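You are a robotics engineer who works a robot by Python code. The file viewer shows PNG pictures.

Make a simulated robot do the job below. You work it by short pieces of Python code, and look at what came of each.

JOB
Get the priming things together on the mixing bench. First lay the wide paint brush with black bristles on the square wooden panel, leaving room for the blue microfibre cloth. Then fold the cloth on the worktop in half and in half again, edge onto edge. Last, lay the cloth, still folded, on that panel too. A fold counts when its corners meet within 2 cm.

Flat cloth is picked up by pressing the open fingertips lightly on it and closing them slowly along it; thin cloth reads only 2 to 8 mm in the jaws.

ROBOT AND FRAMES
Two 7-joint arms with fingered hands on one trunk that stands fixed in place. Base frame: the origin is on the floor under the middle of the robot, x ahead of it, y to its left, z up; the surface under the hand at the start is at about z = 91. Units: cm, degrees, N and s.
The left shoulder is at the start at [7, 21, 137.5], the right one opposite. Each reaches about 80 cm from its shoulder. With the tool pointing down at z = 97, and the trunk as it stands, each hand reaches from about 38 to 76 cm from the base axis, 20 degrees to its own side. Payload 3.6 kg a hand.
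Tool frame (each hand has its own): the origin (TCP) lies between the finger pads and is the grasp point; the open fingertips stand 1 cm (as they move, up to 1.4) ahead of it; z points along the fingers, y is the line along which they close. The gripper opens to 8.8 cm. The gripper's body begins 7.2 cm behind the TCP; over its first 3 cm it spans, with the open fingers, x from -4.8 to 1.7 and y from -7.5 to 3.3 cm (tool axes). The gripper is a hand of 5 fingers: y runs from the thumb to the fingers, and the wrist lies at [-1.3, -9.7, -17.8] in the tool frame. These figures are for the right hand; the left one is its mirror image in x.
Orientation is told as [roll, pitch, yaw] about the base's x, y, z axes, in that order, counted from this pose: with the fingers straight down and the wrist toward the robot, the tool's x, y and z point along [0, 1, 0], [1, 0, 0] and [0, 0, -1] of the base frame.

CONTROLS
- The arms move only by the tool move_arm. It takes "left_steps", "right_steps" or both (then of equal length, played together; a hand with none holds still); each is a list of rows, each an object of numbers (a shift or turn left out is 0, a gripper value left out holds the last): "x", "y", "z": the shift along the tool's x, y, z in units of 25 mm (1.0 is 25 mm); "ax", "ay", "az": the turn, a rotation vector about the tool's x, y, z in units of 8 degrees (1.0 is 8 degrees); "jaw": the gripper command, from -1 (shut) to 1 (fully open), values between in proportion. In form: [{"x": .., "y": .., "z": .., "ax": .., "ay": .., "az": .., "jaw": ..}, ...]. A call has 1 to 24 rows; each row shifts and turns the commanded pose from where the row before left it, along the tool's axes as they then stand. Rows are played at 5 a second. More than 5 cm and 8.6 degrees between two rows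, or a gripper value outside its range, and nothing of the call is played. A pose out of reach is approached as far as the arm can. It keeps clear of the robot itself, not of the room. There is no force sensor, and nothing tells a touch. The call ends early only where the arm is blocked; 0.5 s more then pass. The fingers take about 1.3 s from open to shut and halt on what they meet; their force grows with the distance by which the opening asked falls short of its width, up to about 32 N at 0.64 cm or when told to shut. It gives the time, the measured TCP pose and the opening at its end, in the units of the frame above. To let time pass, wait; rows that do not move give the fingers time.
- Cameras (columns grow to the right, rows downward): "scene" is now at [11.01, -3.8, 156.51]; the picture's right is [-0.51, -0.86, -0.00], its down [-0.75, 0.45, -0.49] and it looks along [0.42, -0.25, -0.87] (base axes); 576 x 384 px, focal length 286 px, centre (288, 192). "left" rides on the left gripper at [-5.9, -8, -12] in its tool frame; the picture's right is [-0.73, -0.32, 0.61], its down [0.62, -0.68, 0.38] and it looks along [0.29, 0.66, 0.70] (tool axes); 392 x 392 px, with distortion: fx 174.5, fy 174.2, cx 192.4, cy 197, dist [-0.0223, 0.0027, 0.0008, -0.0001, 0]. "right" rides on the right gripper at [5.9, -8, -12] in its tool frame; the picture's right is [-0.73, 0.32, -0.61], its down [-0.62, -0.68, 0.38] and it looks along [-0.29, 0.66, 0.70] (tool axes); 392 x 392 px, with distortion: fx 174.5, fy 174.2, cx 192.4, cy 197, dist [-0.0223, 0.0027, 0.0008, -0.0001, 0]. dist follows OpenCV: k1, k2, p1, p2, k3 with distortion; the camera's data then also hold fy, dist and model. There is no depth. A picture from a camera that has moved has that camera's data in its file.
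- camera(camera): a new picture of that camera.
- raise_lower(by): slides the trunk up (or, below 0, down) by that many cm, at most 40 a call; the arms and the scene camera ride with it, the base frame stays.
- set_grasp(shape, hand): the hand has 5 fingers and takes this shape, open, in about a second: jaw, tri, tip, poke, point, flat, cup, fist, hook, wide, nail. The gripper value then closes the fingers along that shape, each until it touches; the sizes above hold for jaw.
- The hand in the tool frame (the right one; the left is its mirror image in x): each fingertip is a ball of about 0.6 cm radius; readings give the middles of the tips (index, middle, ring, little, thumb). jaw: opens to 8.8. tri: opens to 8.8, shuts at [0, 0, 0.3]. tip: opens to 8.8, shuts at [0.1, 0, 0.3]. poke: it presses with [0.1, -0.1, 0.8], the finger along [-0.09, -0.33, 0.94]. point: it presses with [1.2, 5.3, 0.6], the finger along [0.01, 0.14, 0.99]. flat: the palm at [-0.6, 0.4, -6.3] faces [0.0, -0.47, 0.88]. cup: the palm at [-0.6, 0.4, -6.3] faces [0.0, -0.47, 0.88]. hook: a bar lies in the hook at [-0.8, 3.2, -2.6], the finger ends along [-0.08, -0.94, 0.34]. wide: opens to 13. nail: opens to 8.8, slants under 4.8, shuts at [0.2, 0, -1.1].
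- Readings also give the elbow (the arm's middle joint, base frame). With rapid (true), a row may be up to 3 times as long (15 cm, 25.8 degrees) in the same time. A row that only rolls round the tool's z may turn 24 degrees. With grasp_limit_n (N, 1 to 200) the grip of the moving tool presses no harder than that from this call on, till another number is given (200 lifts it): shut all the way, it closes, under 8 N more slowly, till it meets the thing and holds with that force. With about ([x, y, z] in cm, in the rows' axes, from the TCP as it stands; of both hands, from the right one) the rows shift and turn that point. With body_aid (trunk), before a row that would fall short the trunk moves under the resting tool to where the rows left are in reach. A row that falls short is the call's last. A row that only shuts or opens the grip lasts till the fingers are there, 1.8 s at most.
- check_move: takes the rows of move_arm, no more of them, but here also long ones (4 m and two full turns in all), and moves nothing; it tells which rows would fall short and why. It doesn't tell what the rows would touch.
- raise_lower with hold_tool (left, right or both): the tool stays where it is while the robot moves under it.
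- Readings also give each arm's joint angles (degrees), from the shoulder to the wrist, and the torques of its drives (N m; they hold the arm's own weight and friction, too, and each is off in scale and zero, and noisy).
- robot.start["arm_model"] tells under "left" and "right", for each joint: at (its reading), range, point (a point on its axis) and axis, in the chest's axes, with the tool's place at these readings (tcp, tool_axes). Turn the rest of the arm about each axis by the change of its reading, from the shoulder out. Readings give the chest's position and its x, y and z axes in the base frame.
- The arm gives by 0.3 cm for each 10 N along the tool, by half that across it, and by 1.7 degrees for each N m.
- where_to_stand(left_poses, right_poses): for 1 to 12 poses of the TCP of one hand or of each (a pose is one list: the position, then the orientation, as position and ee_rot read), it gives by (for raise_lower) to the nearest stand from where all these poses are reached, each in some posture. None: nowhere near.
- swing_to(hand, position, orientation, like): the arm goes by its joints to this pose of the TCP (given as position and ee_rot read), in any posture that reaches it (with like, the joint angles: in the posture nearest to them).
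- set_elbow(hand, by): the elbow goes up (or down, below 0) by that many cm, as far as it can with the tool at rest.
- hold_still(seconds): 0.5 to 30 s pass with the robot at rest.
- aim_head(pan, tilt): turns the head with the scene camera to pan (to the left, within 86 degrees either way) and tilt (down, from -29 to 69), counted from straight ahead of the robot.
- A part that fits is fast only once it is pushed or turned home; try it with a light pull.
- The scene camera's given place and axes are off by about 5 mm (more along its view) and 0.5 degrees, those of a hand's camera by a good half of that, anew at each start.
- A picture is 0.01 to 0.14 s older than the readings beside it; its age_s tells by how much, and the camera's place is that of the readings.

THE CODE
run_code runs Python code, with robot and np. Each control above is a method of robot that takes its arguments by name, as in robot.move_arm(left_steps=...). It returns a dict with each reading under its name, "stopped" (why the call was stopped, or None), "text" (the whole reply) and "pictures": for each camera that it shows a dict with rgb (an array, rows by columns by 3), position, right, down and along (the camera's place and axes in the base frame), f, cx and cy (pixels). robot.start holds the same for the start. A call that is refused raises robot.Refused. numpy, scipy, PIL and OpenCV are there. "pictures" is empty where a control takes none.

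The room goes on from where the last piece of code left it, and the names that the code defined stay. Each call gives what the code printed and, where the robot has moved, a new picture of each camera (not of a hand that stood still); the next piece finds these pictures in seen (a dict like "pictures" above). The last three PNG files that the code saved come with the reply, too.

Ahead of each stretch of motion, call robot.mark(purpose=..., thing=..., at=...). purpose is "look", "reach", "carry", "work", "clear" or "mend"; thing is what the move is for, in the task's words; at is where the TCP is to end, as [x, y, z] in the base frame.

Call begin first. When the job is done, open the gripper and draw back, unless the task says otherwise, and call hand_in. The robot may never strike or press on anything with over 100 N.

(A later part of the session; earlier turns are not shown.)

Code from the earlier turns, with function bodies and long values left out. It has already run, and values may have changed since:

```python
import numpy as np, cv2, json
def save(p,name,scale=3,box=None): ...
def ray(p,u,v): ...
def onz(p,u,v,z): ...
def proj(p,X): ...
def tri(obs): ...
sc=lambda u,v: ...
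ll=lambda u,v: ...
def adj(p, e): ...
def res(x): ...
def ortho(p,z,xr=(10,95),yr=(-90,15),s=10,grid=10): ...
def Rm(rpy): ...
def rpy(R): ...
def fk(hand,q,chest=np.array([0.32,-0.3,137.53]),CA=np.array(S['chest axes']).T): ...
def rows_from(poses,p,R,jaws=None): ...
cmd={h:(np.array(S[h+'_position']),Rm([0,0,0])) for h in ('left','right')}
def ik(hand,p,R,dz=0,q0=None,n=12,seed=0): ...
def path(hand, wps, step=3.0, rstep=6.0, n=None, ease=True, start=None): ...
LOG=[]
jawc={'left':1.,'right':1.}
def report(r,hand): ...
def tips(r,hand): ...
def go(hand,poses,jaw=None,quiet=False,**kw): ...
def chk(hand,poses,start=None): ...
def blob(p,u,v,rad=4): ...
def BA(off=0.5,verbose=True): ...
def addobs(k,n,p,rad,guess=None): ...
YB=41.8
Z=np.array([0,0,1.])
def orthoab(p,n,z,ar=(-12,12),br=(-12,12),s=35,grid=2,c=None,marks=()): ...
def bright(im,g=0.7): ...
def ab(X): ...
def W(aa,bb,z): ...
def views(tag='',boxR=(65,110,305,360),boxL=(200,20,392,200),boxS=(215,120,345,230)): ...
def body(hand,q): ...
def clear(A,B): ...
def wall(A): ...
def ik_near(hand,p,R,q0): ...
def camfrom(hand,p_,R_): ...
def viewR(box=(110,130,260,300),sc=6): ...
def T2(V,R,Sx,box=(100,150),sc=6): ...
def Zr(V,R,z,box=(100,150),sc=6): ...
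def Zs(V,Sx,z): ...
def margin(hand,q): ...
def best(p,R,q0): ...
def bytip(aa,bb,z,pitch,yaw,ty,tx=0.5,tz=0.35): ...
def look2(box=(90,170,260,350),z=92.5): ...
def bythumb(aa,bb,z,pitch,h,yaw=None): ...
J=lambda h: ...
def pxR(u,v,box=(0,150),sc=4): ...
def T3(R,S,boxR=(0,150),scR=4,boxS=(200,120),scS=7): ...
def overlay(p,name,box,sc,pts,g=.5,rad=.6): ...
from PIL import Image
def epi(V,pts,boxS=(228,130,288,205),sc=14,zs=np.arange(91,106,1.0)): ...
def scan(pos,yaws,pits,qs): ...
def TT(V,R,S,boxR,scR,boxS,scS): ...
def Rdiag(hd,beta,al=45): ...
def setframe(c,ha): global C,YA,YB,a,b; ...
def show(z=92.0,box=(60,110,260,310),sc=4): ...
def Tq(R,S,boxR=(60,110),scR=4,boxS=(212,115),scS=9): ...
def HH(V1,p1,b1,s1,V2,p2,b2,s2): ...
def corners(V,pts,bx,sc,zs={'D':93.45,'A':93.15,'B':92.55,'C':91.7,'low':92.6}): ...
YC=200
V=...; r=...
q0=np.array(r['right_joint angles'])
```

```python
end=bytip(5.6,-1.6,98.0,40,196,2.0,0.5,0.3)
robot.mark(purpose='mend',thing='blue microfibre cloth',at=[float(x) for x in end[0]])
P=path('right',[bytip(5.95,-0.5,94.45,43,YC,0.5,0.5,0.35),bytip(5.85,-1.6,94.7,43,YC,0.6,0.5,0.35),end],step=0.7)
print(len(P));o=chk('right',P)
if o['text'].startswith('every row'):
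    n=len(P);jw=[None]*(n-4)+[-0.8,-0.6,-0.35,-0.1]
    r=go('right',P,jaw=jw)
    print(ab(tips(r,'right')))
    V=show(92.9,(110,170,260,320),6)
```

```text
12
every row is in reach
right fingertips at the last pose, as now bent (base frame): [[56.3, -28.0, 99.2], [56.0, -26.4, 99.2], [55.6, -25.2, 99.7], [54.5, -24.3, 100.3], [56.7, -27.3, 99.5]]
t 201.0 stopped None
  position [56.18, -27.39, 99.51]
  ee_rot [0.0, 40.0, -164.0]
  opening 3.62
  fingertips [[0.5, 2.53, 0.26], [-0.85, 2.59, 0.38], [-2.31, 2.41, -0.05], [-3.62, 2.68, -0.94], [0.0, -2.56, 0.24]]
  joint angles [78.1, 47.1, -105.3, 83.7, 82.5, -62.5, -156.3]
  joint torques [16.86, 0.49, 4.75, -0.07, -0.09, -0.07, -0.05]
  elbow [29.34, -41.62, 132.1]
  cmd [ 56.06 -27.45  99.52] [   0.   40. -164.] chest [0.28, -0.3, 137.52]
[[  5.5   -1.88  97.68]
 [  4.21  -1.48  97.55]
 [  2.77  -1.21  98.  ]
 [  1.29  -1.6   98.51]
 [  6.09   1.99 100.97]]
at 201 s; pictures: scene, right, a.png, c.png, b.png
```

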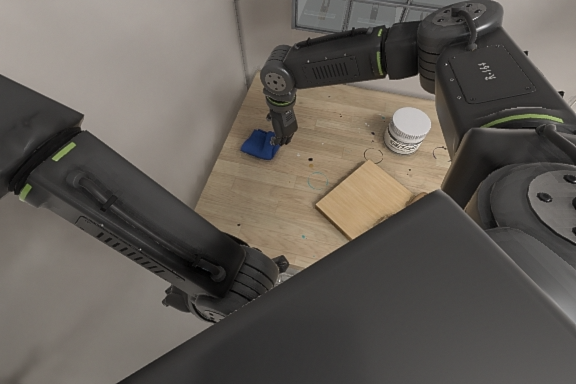

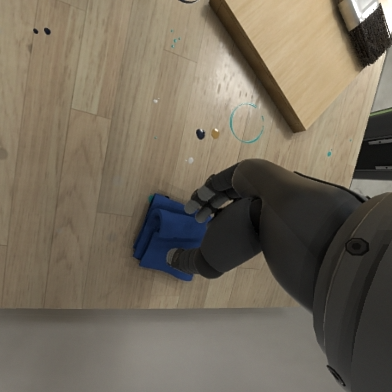

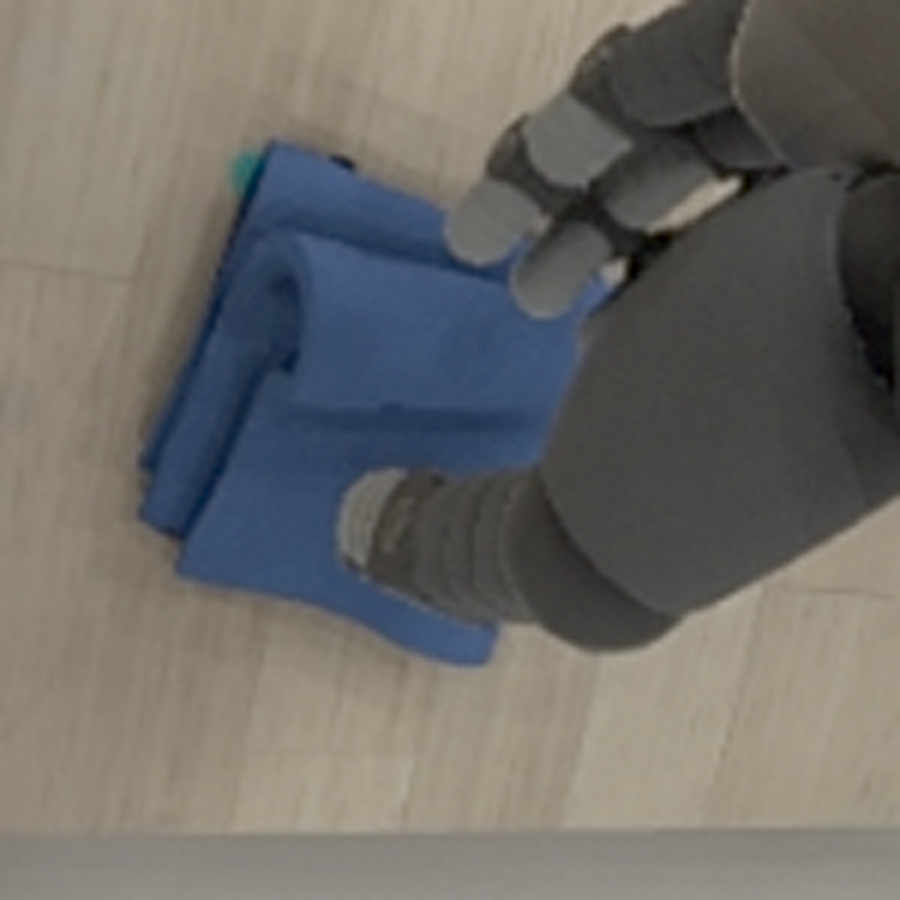

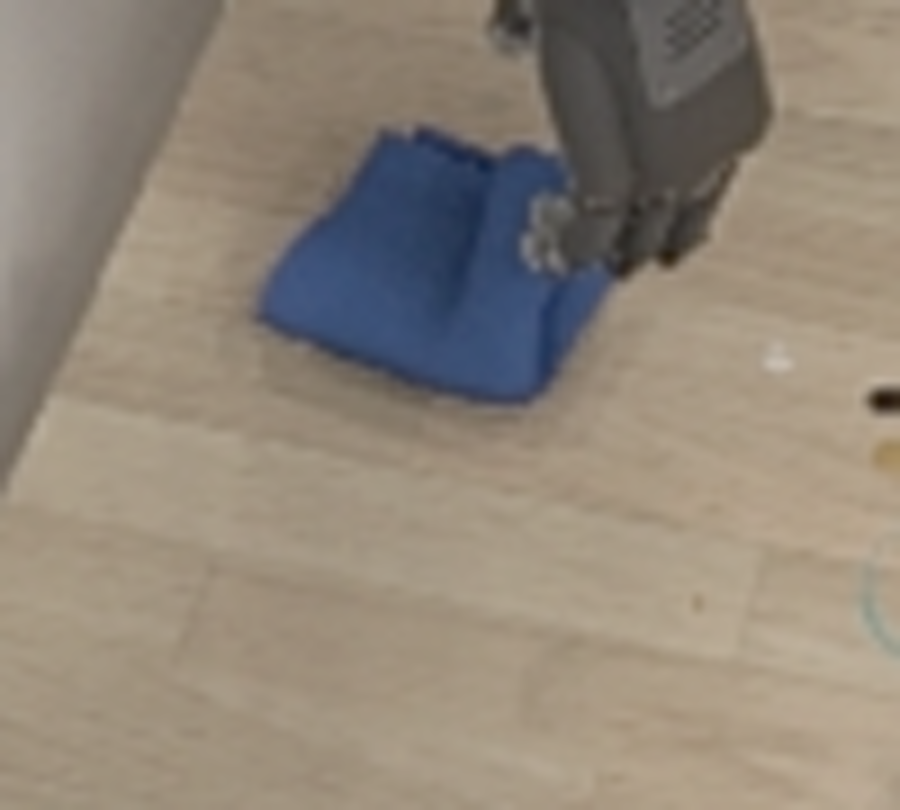

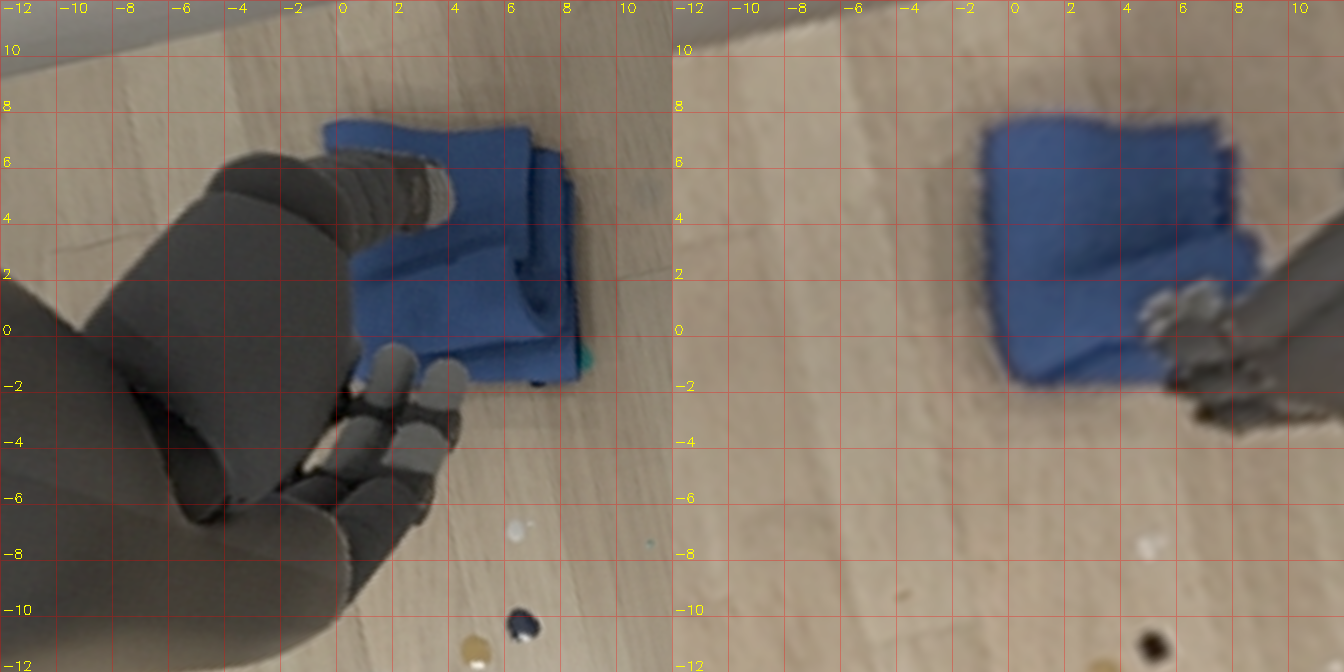

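```python
q0=np.array(r['right_joint angles'])
YR=YB+13
hov=(W(4.7,0.9,98.4),Rm([0,0,YR]))
for lk in ([70,45,-110,75,70,-25,10.],[70,45,-100,75,100,-30,-20.]):
    e=best(*hov,np.array(lk));print(e)
q1=e[2]
for s in np.linspace(0,1,9):
    P_,R_,Js=fk('right',q0+(q1-q0)*s)
    cam=P_+R_@np.array([5.9,-8,-12]);tp=[P_+R_@np.array(v) for v in ([0.5,2.6,0.3],[-2.3,2.6,0.1],[0,-2.6,0.2])]
    print(round(s,2),ab(P_),np.round(rpy(R_)),'tips',[ab(t).round(1).tolist() for t in tp],'cam wall %.0f cab %.0f z %.0f'%(0.7*cam[0]+.71*cam[1],.69*cam[0]-.72*cam[1],cam[2]))
for nm,(p,R) in [('pinch',(W(4.7,0.9,94.4),Rm([0,0,YR]))),('grasp',(W(4,0,92.6),Rm([0,-25,YB]))),('mid',(np.array([46,-32,93.5]),Rm([0,-25,20]))),('edge',(np.array([38,-36,96.]),Rm([0,-25,11]))),('panel',(np.array([28,-38.5,94.8]),Rm([0,-25,11]))),('out',(np.array([26,-39,98]),Rm([0,0,11])))]:
    print(nm,best(p,R,q1))
```

```text
(np.float64(0.0), 48, array([ 62.,  53., -88.,  78.,  96., -33., -30.]), array([ 26., -44., 128.]))
(np.float64(0.0), 49, array([ 64.,  53., -90.,  78.,  98., -32., -31.]), array([ 26., -44., 128.]))
0.0 [ 5.38 -0.21 99.8 ] [   0.   40. -164.] tips [[5.4, -2.1, 97.9], [2.6, -1.4, 98.0], [6.0, 1.8, 101.3]] cam wall 15 cab 63 z 114
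0.12 [ 5.700e+00 -7.000e-02  9.946e+01] [ -7.  41. 173.] tips [[5.0, -1.7, 97.5], [2.6, -0.2, 97.9], [7.0, 1.6, 101.0]] cam wall 13 cab 62 z 113
0.25 [ 5.920e+00 -9.000e-02  9.909e+01] [-15.  39. 150.] tips [[4.6, -1.3, 97.1], [2.8, 0.8, 97.8], [7.8, 1.0, 100.6]] cam wall 11 cab 61 z 112
0.38 [ 5.98 -0.19 98.73] [-20.  34. 129.] tips [[4.1, -0.8, 96.9], [3.2, 1.7, 97.8], [8.2, 0.2, 100.0]] cam wall 10 cab 59 z 111
0.5 [ 5.87 -0.28 98.41] [-22.  27. 110.] tips [[3.8, -0.2, 96.8], [3.7, 2.4, 97.9], [8.2, -0.7, 99.4]] cam wall 9 cab 58 z 110
0.62 [ 5.63 -0.25 98.18] [-20.  19.  93.] tips [[3.4, 0.5, 96.9], [4.3, 3.0, 98.0], [7.9, -1.4, 98.9]] cam wall 9 cab 56 z 110
0.75 [ 5.33e+00 -5.00e-02  9.81e+01] [-16.  12.  77.] tips [[3.3, 1.4, 97.2], [5.0, 3.4, 98.1], [7.2, -1.8, 98.4]] cam wall 10 cab 54 z 109
0.88 [ 5.06  0.36 98.22] [-9.  5. 61.] tips [[3.4, 2.4, 97.6], [5.8, 3.8, 98.3], [6.4, -1.9, 98.2]] cam wall 12 cab 53 z 110
1.0 [ 4.95  0.99 98.59] [-0. -0. 45.] tips [[3.9, 3.4, 98.3], [6.6, 4.0, 98.5], [5.5, -1.5, 98.4]] cam wall 13 cab 52 z 111
pinch (np.float64(0.0), 49, array([ 56.,  49., -84.,  71.,  98., -32., -37.]), array([ 26., -42., 125.]))
grasp (np.float64(0.0), 48, array([ 52.,  54., -99.,  77.,  70.,  14.,   2.]), array([ 23., -44., 125.]))
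mid (np.float64(0.0), 46, array([ 36.,  71., -89.,  98., 107.,  23., -36.]), array([ 15., -49., 127.]))
edge (np.float64(0.0), 32, array([ 32.,  84., -95., 112., 112.,  37., -39.]), array([ 10., -51., 132.]))
panel (np.float64(0.0), 29, array([  20.,   89., -101.,  113.,   96.,   52.,  -27.]), array([  8., -52., 134.]))
out (np.float64(0.0), 17, array([  71.,  107., -129.,  127.,   -6.,  -17.,   76.]), array([  0., -51., 138.]))
at 201 s; pictures: none, as the robot has not moved
```

```python
hov=(W(4.7,0.9,99.2),Rm([0,0,YR]))
e=best(*hov,q1)
robot.mark(purpose='reach',thing='blue microfibre cloth',at=[float(x) for x in hov[0]])
r=robot.swing_to(hand='right',position=[float(x) for x in hov[0]],orientation=[0.,0.,float(YR)],like=[float(x) for x in e[2]])
print(r['stopped']);cmd['right']=hov;report(r,'right');LOG.append(('right',jawc['right'],hov,r))
print(ab(tips(r,'right')))
V=show(92.9,(110,150,260,300),6)
```

```text
None
t 203.5 stopped None
  position [56.59, -26.29, 99.28]
  ee_rot [0.2, 0.1, 45.1]
  opening 3.89
  fingertips [[0.5, 2.53, 0.42], [-0.91, 2.62, 0.29], [-2.32, 2.65, 0.09], [-3.52, 2.83, -0.95], [0.0, -2.76, 0.29]]
  joint angles [59.7, 53.6, -82.0, 80.0, 92.6, -36.4, -28.4]
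  joint torques [14.86, 2.66, 4.71, 1.05, 0.07, 0.36, -0.07]
  elbow [24.98, -43.86, 127.45]
  cmd [ 56.55 -26.21  99.2 ] [ 0.  0. 45.] chest [0.26, -0.33, 137.53]
[[  3.73   3.24  98.86]
 [  5.08   3.65  98.98]
 [  6.45   3.99  99.18]
 [  7.58   4.44 100.21]
 [  5.41  -1.8   98.99]]
at 203 s; pictures: scene, right, a.png, c.png, b.png
```

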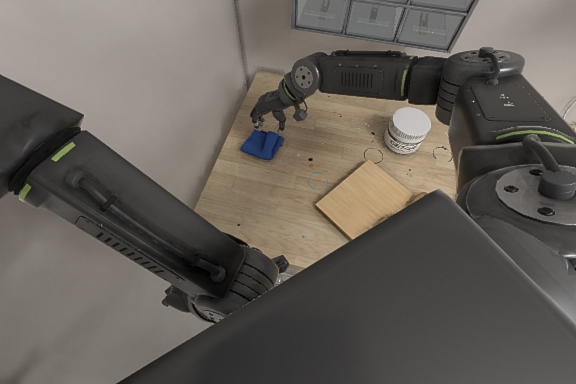

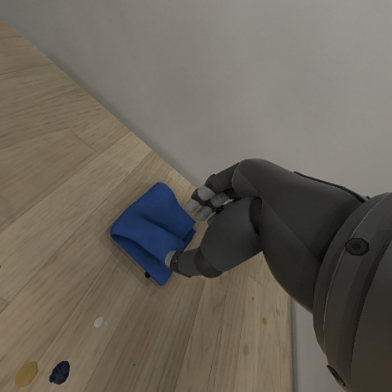

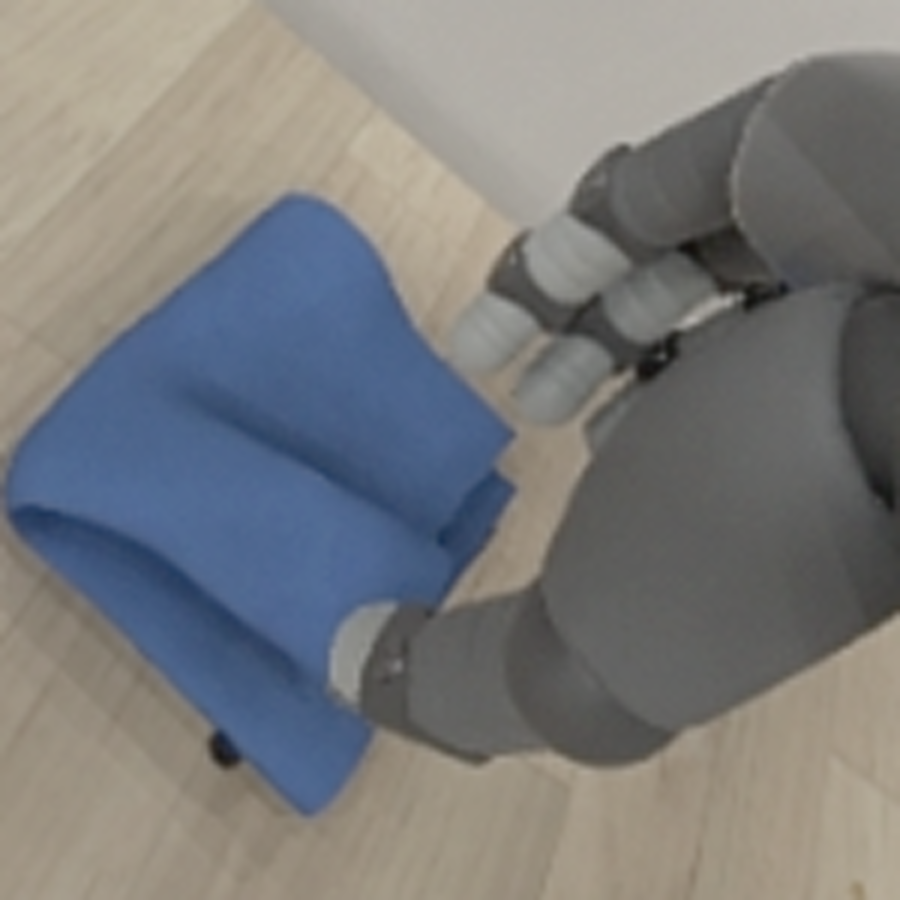

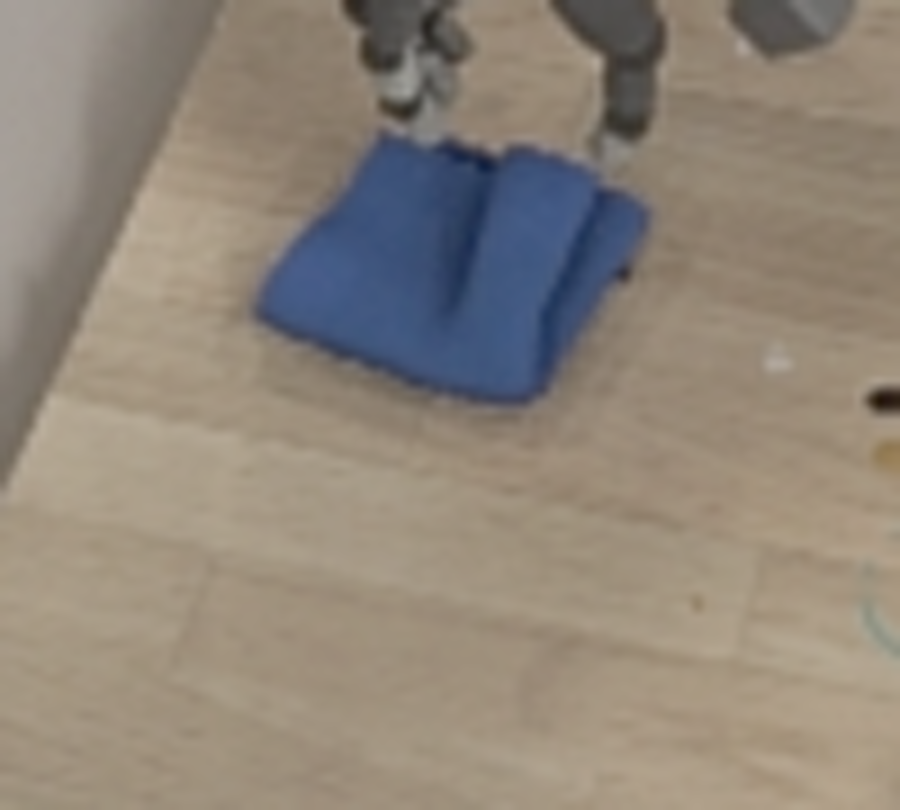

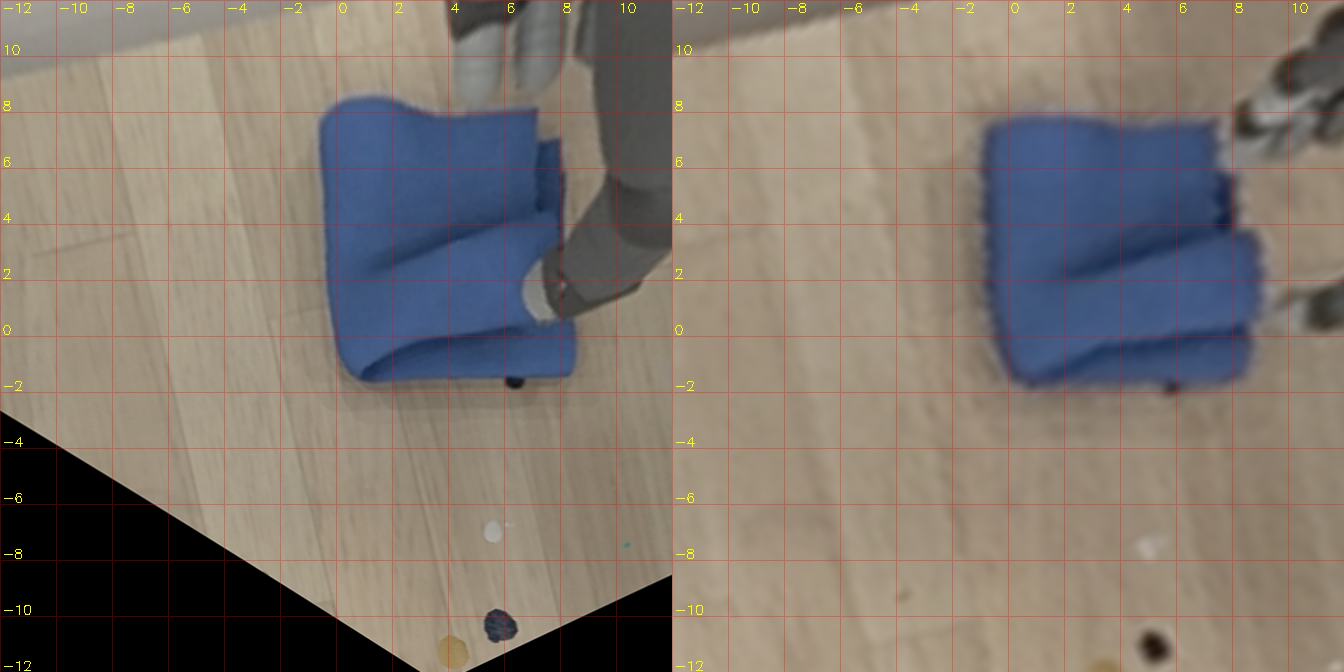

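```python
Vpre=V
robot.mark(purpose='reach',thing='blue microfibre cloth',at=[float(x) for x in W(4.8,0.6,94.35)])
P1=path('right',[(W(4.7,0.95,94.35),[0,0,YR])],n=5)
P2=path('right',[(W(4.8,0.6,94.35),[0,0,YR])],n=9,ease=False,start=P1[-1])
jw=[None]*5+list(np.linspace(-0.1,-1,10)[1:])
o=chk('right',P1+P2)
if o['text'].startswith('every row'):
    r=go('right',P1+P2,jaw=jw)
    print(ab(tips(r,'right')))
    V=show(92.9,(110,150,260,300),6)
```

```text
every row is in reach
right fingertips at the last pose, as now bent (base frame): [[57.8, -24.2, 93.9], [58.8, -25.2, 94.0], [59.8, -26.2, 94.3], [60.8, -26.9, 95.3], [54.4, -28.3, 94.0]]
t 208.0 stopped None
  position [56.26, -26.41, 94.38]
  ee_rot [0.2, 0.1, 45.3]
  opening 1.14
  fingertips [[0.56, 1.12, 0.24], [-0.91, 1.24, 0.22], [-2.32, 0.82, 0.06], [-3.55, 0.92, -1.03], [0.28, -0.22, -0.02]]
  joint angles [54.1, 49.8, -80.6, 73.0, 95.2, -32.9, -35.7]
  joint torques [14.86, 3.64, 4.22, 1.42, 0.18, 0.31, 0.0]
  elbow [25.11, -42.85, 124.73]
  cmd [ 56.35 -26.45  94.35] [ 0.  0. 45.] chest [0.25, -0.32, 137.53]
[[ 3.91  1.5  94.14]
 [ 5.31  1.96 94.15]
 [ 6.78  1.88 94.31]
 [ 7.96  2.26 95.4 ]
 [ 4.49  0.27 94.4 ]]
at 208 s; pictures: scene, right, a.png, c.png, b.png
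```

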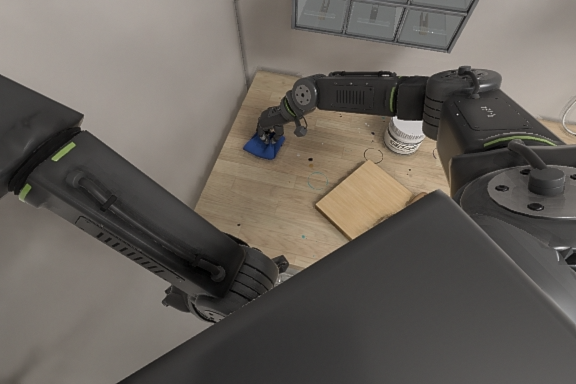

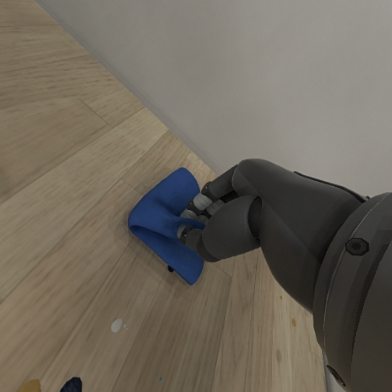

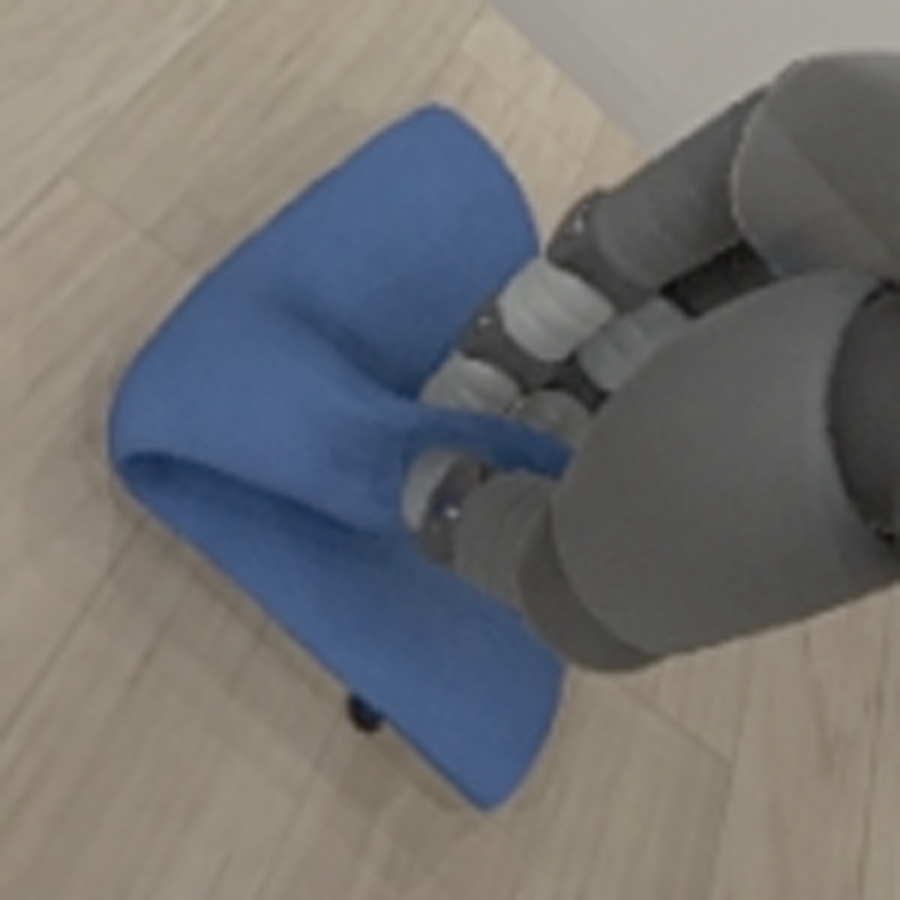

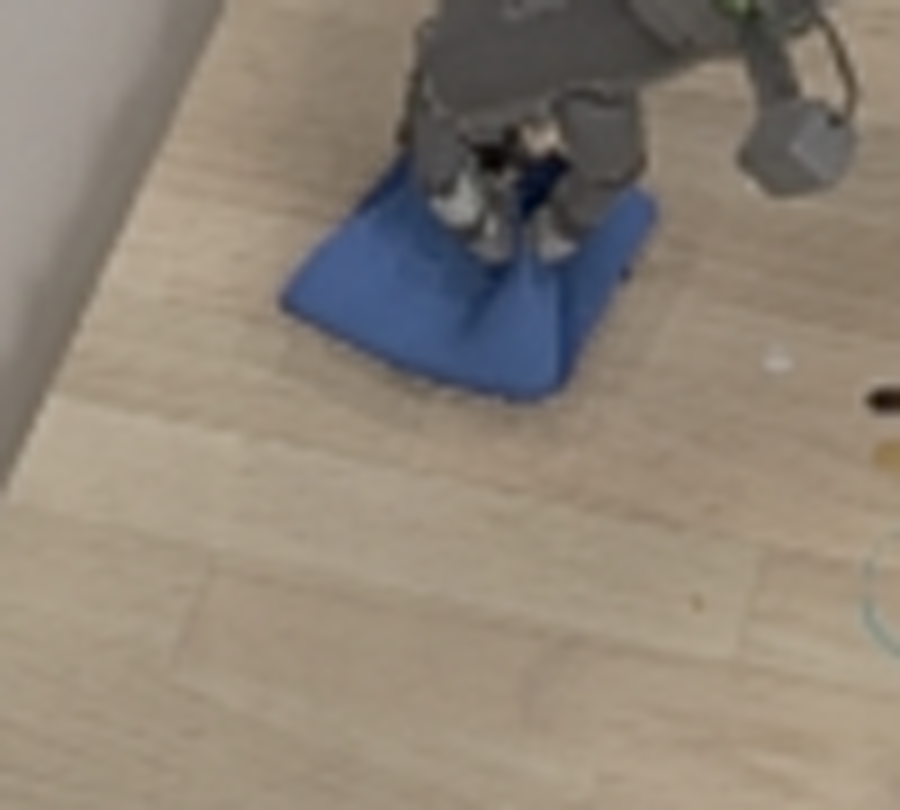

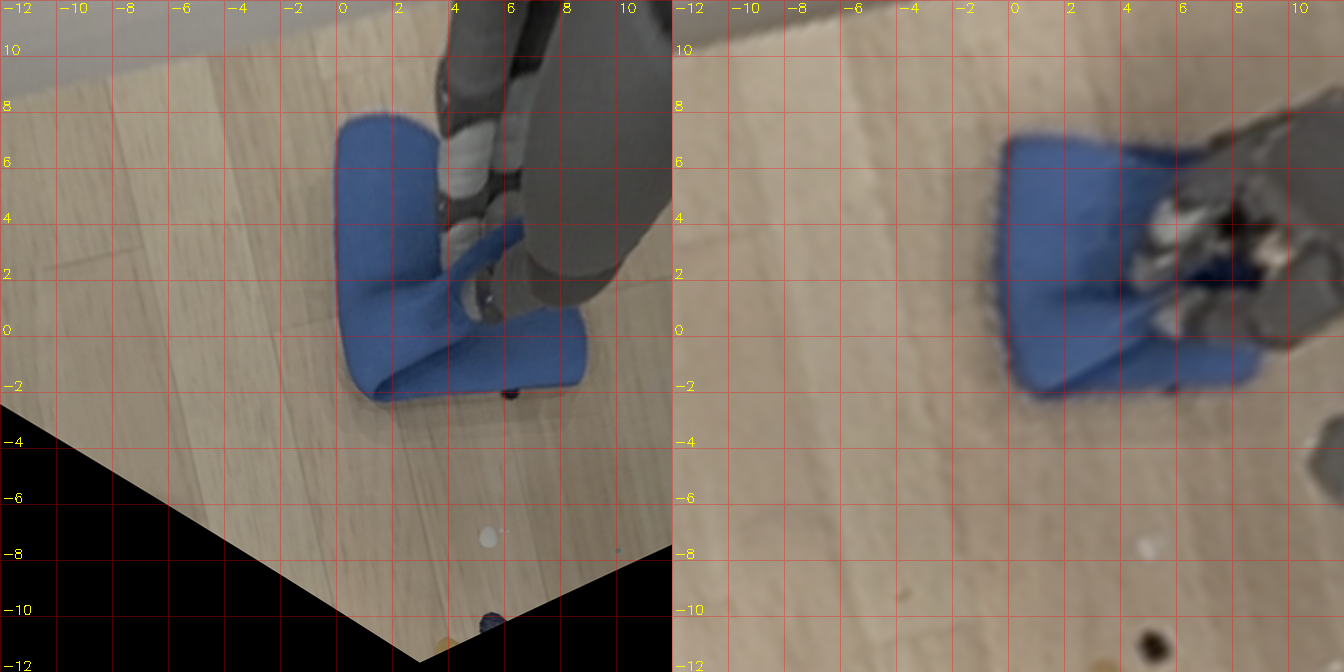

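```python
def avgpic(name,n=6):
    ps=[robot.camera(camera=name)['pictures'][name] for _ in range(n)]
    p=dict(ps[-1]);p['rgb']=np.mean([q['rgb'].astype(float) for q in ps],0).round().astype(np.uint8);return p
S=avgpic('scene')
i1=cv2.resize(bright(Vpre['scene']['rgb'],.5)[122:165,236:290],None,fx=14,fy=14,interpolation=cv2.INTER_CUBIC)
i2=cv2.resize(bright(S['rgb'],.5)[122:165,236:290],None,fx=14,fy=14,interpolation=cv2.INTER_CUBIC)
Image.fromarray(np.hstack([i1,i2])).save('a.png')
Image.fromarray(np.hstack([orthoab(Vpre['scene'],'scene',93.4,ar=(-2,11),br=(-3,10),s=50,grid=1),orthoab(S,'scene',93.4,ar=(-2,11),br=(-3,10),s=50,grid=1)])).save('b.png')
```

```text
at 208 s; pictures: a.png, b.png
```

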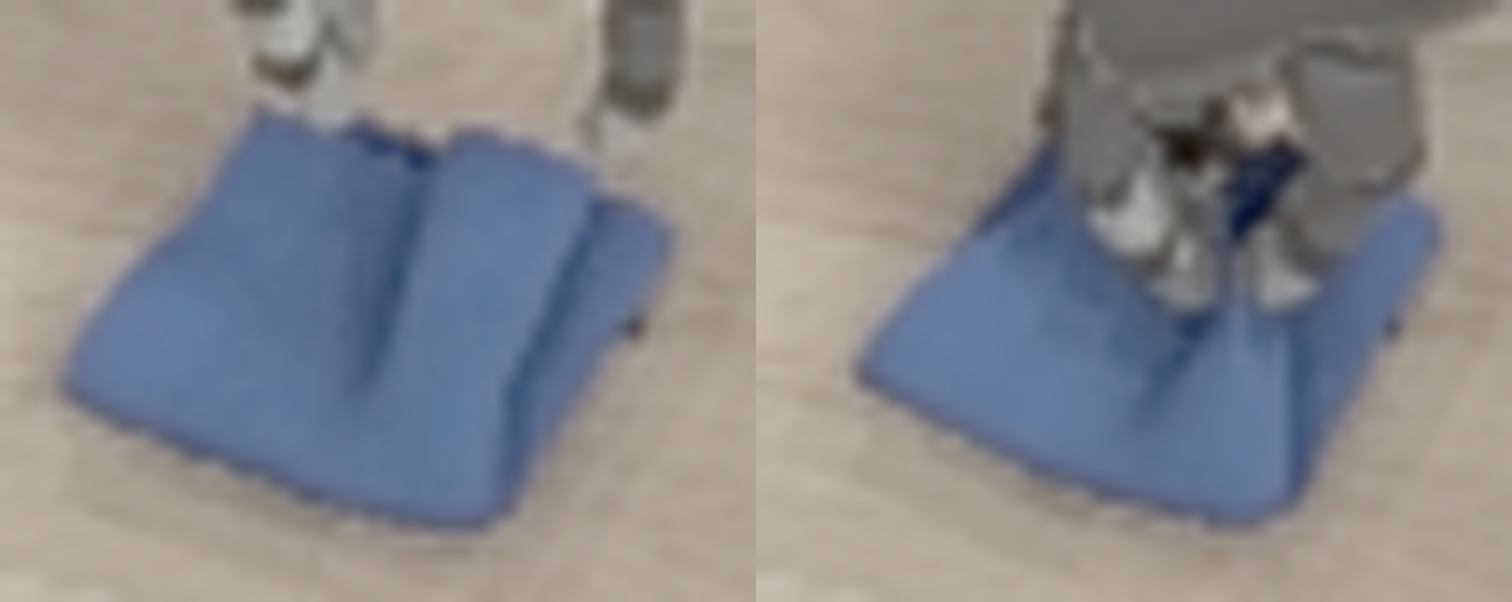

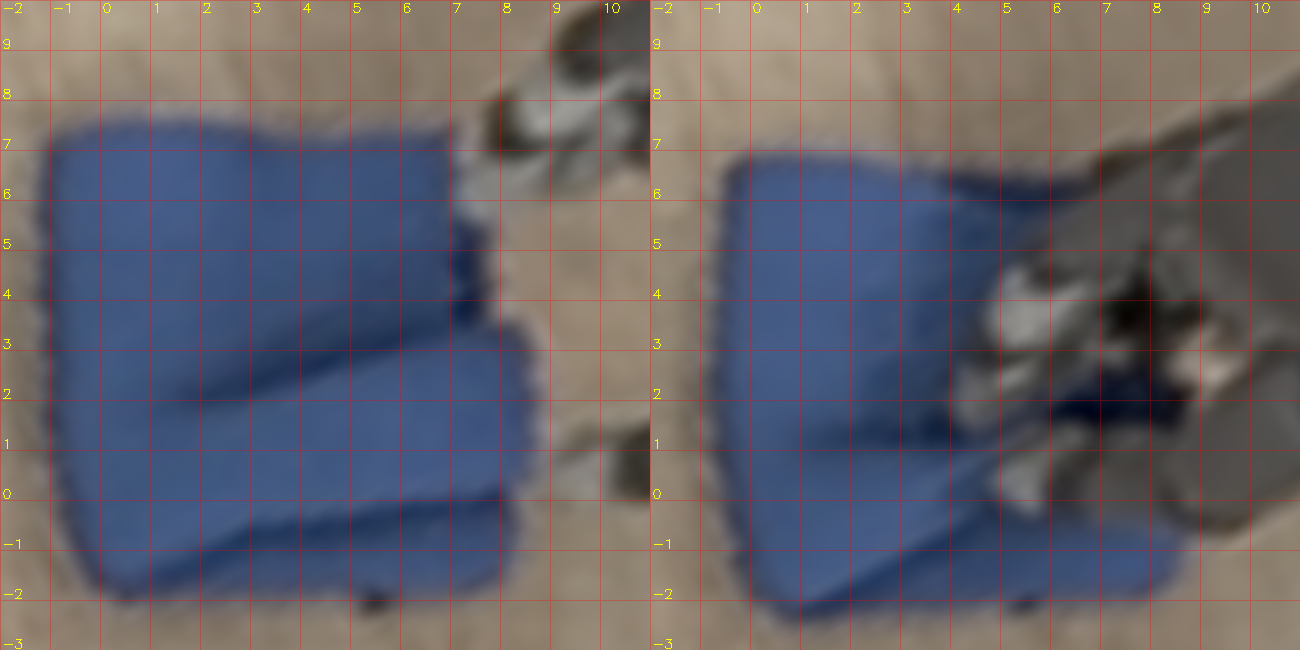

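```python
robot.mark(purpose='work',thing='blue microfibre cloth',at=[float(x) for x in W(4.85,0.9,94.9)])
P=path('right',[(W(4.85,0.9,94.9),[0,-22,YR-2])],step=0.5,rstep=4)
o=chk('right',P)
if o['text'].startswith('every row'):
    r=go('right',P)
    print(ab(tips(r,'right')))
    V=show(92.9,(110,150,260,300),6)
    S=avgpic('scene',4)
    Image.fromarray(np.hstack([orthoab(Vpre['scene'],'scene',93.4,ar=(-2,11),br=(-3,10),s=50,grid=1),orthoab(S,'scene',93.4,ar=(-2,11),br=(-3,10),s=50,grid=1)])).save('b.png')
```

```text
every row is in reach
right fingertips at the last pose, as now bent (base frame): [[57.1, -25.2, 95.0], [58.1, -26.2, 95.2], [58.8, -27.5, 95.1], [59.4, -28.6, 96.2], [56.3, -26.4, 94.8]]
t 210.1 stopped None
  position [56.61, -26.34, 94.92]
  ee_rot [0.2, -21.9, 43.1]
  opening 0.74
  fingertips [[0.53, 1.08, 0.44], [-0.9, 1.2, 0.34], [-2.31, 0.51, 0.08], [-3.53, 0.57, -0.99], [0.28, -0.22, -0.02]]
  joint angles [31.6, 50.1, -54.0, 72.8, 123.3, -25.1, -74.7]
  joint torques [13.16, 5.29, 4.12, 2.41, 0.23, 0.17, -0.01]
  elbow [19.84, -42.84, 120.15]
  cmd [ 56.63 -26.34  94.9 ] [ -0. -22.  43.] chest [0.29, -0.27, 137.58]
[[ 4.09  1.92 94.92]
 [ 5.48  2.27 95.05]
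 [ 7.01  1.82 95.03]
 [ 8.28  1.72 96.04]
 [ 4.61  0.62 94.86]]
at 210 s; pictures: scene, right, a.png, c.png, b.png
```

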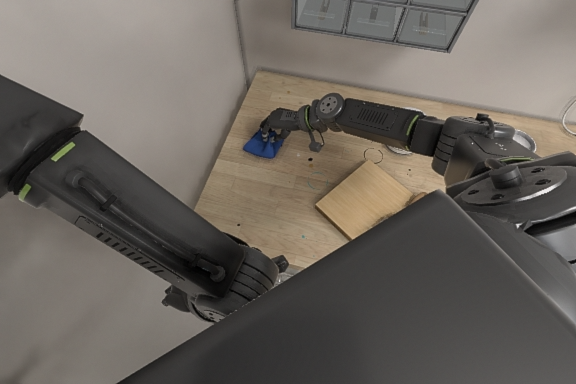

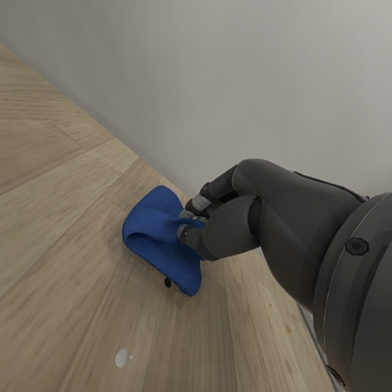

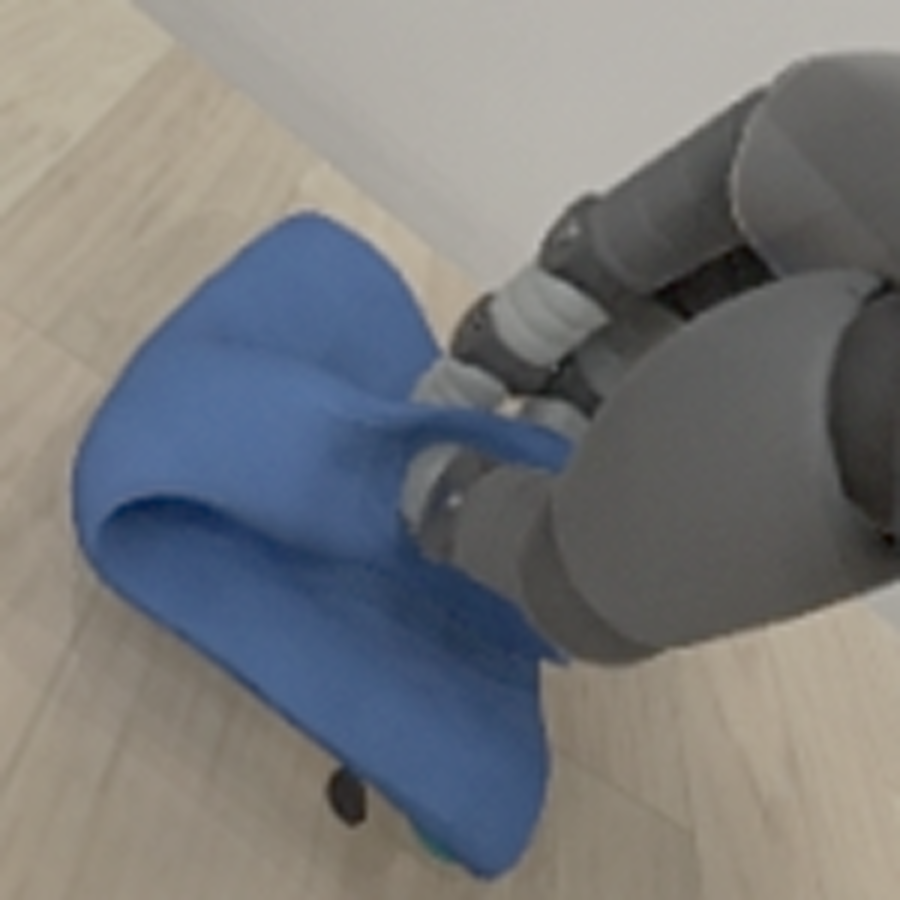

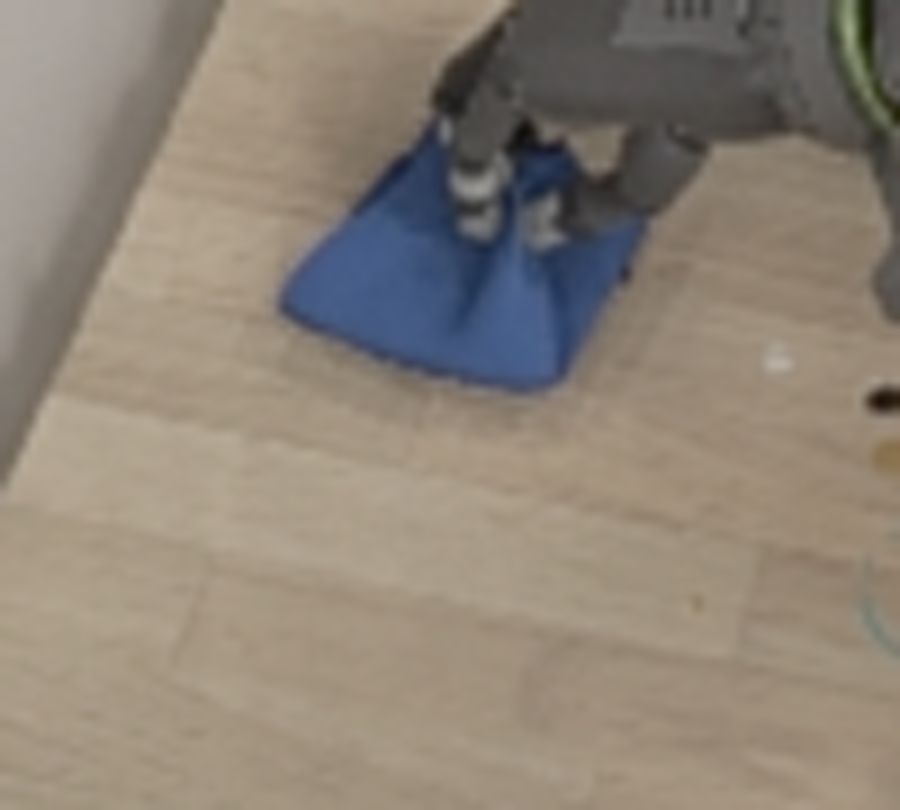

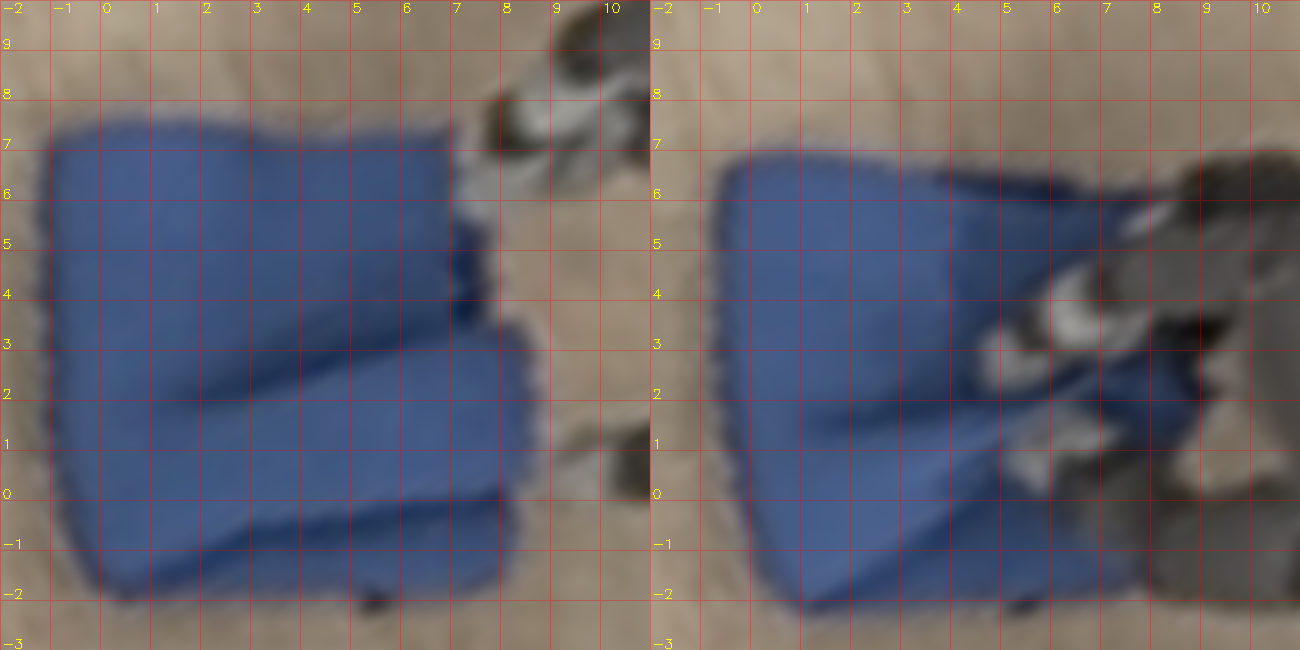

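```python
robot.mark(purpose='work',thing='blue microfibre cloth',at=[float(x) for x in W(5.0,1.6,95.1)])
P=path('right',[(W(5.0,1.6,95.1),[0,-22,YR-2])],n=3)
o=chk('right',P)
if o['text'].startswith('every row'):
    r=go('right',P)
    print(ab(tips(r,'right')))
    S0=S
    V=show(92.9,(110,150,260,300),6)
    S=avgpic('scene',4)
    Image.fromarray(np.hstack([orthoab(S0,'scene',93.4,ar=(-2,11),br=(-3,10),s=50,grid=1),orthoab(S,'scene',93.4,ar=(-2,11),br=(-3,10),s=50,grid=1)])).save('b.png')
```

```text
every row is in reach
right fingertips at the last pose, as now bent (base frame): [[57.7, -24.8, 95.1], [58.8, -25.9, 95.3], [59.2, -27.4, 95.2], [59.9, -28.6, 96.2], [57.0, -26.1, 95.0]]
t 211.1 stopped None
  position [57.19, -25.99, 95.23]
  ee_rot [0.2, -21.8, 43.1]
  opening 0.74
  fingertips [[0.53, 1.08, 0.44], [-0.9, 1.2, 0.34], [-2.31, 0.51, 0.08], [-3.53, 0.57, -0.99], [0.28, -0.22, -0.02]]
  joint angles [32.9, 49.5, -54.6, 72.2, 122.4, -25.3, -73.5]
  joint torques [13.64, 4.97, 4.44, 2.16, 0.3, 0.1, -0.06]
  elbow [20.29, -42.43, 120.41]
  cmd [ 57.31 -26.09  95.1 ] [  0. -22.  43.] chest [0.29, -0.27, 137.58]
[[ 4.11  2.6  95.22]
 [ 5.49  2.95 95.36]
 [ 7.02  2.5  95.34]
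 [ 8.29  2.4  96.35]
 [ 4.62  1.29 95.17]]
at 211 s; pictures: scene, right, a.png, c.png, b.png
```

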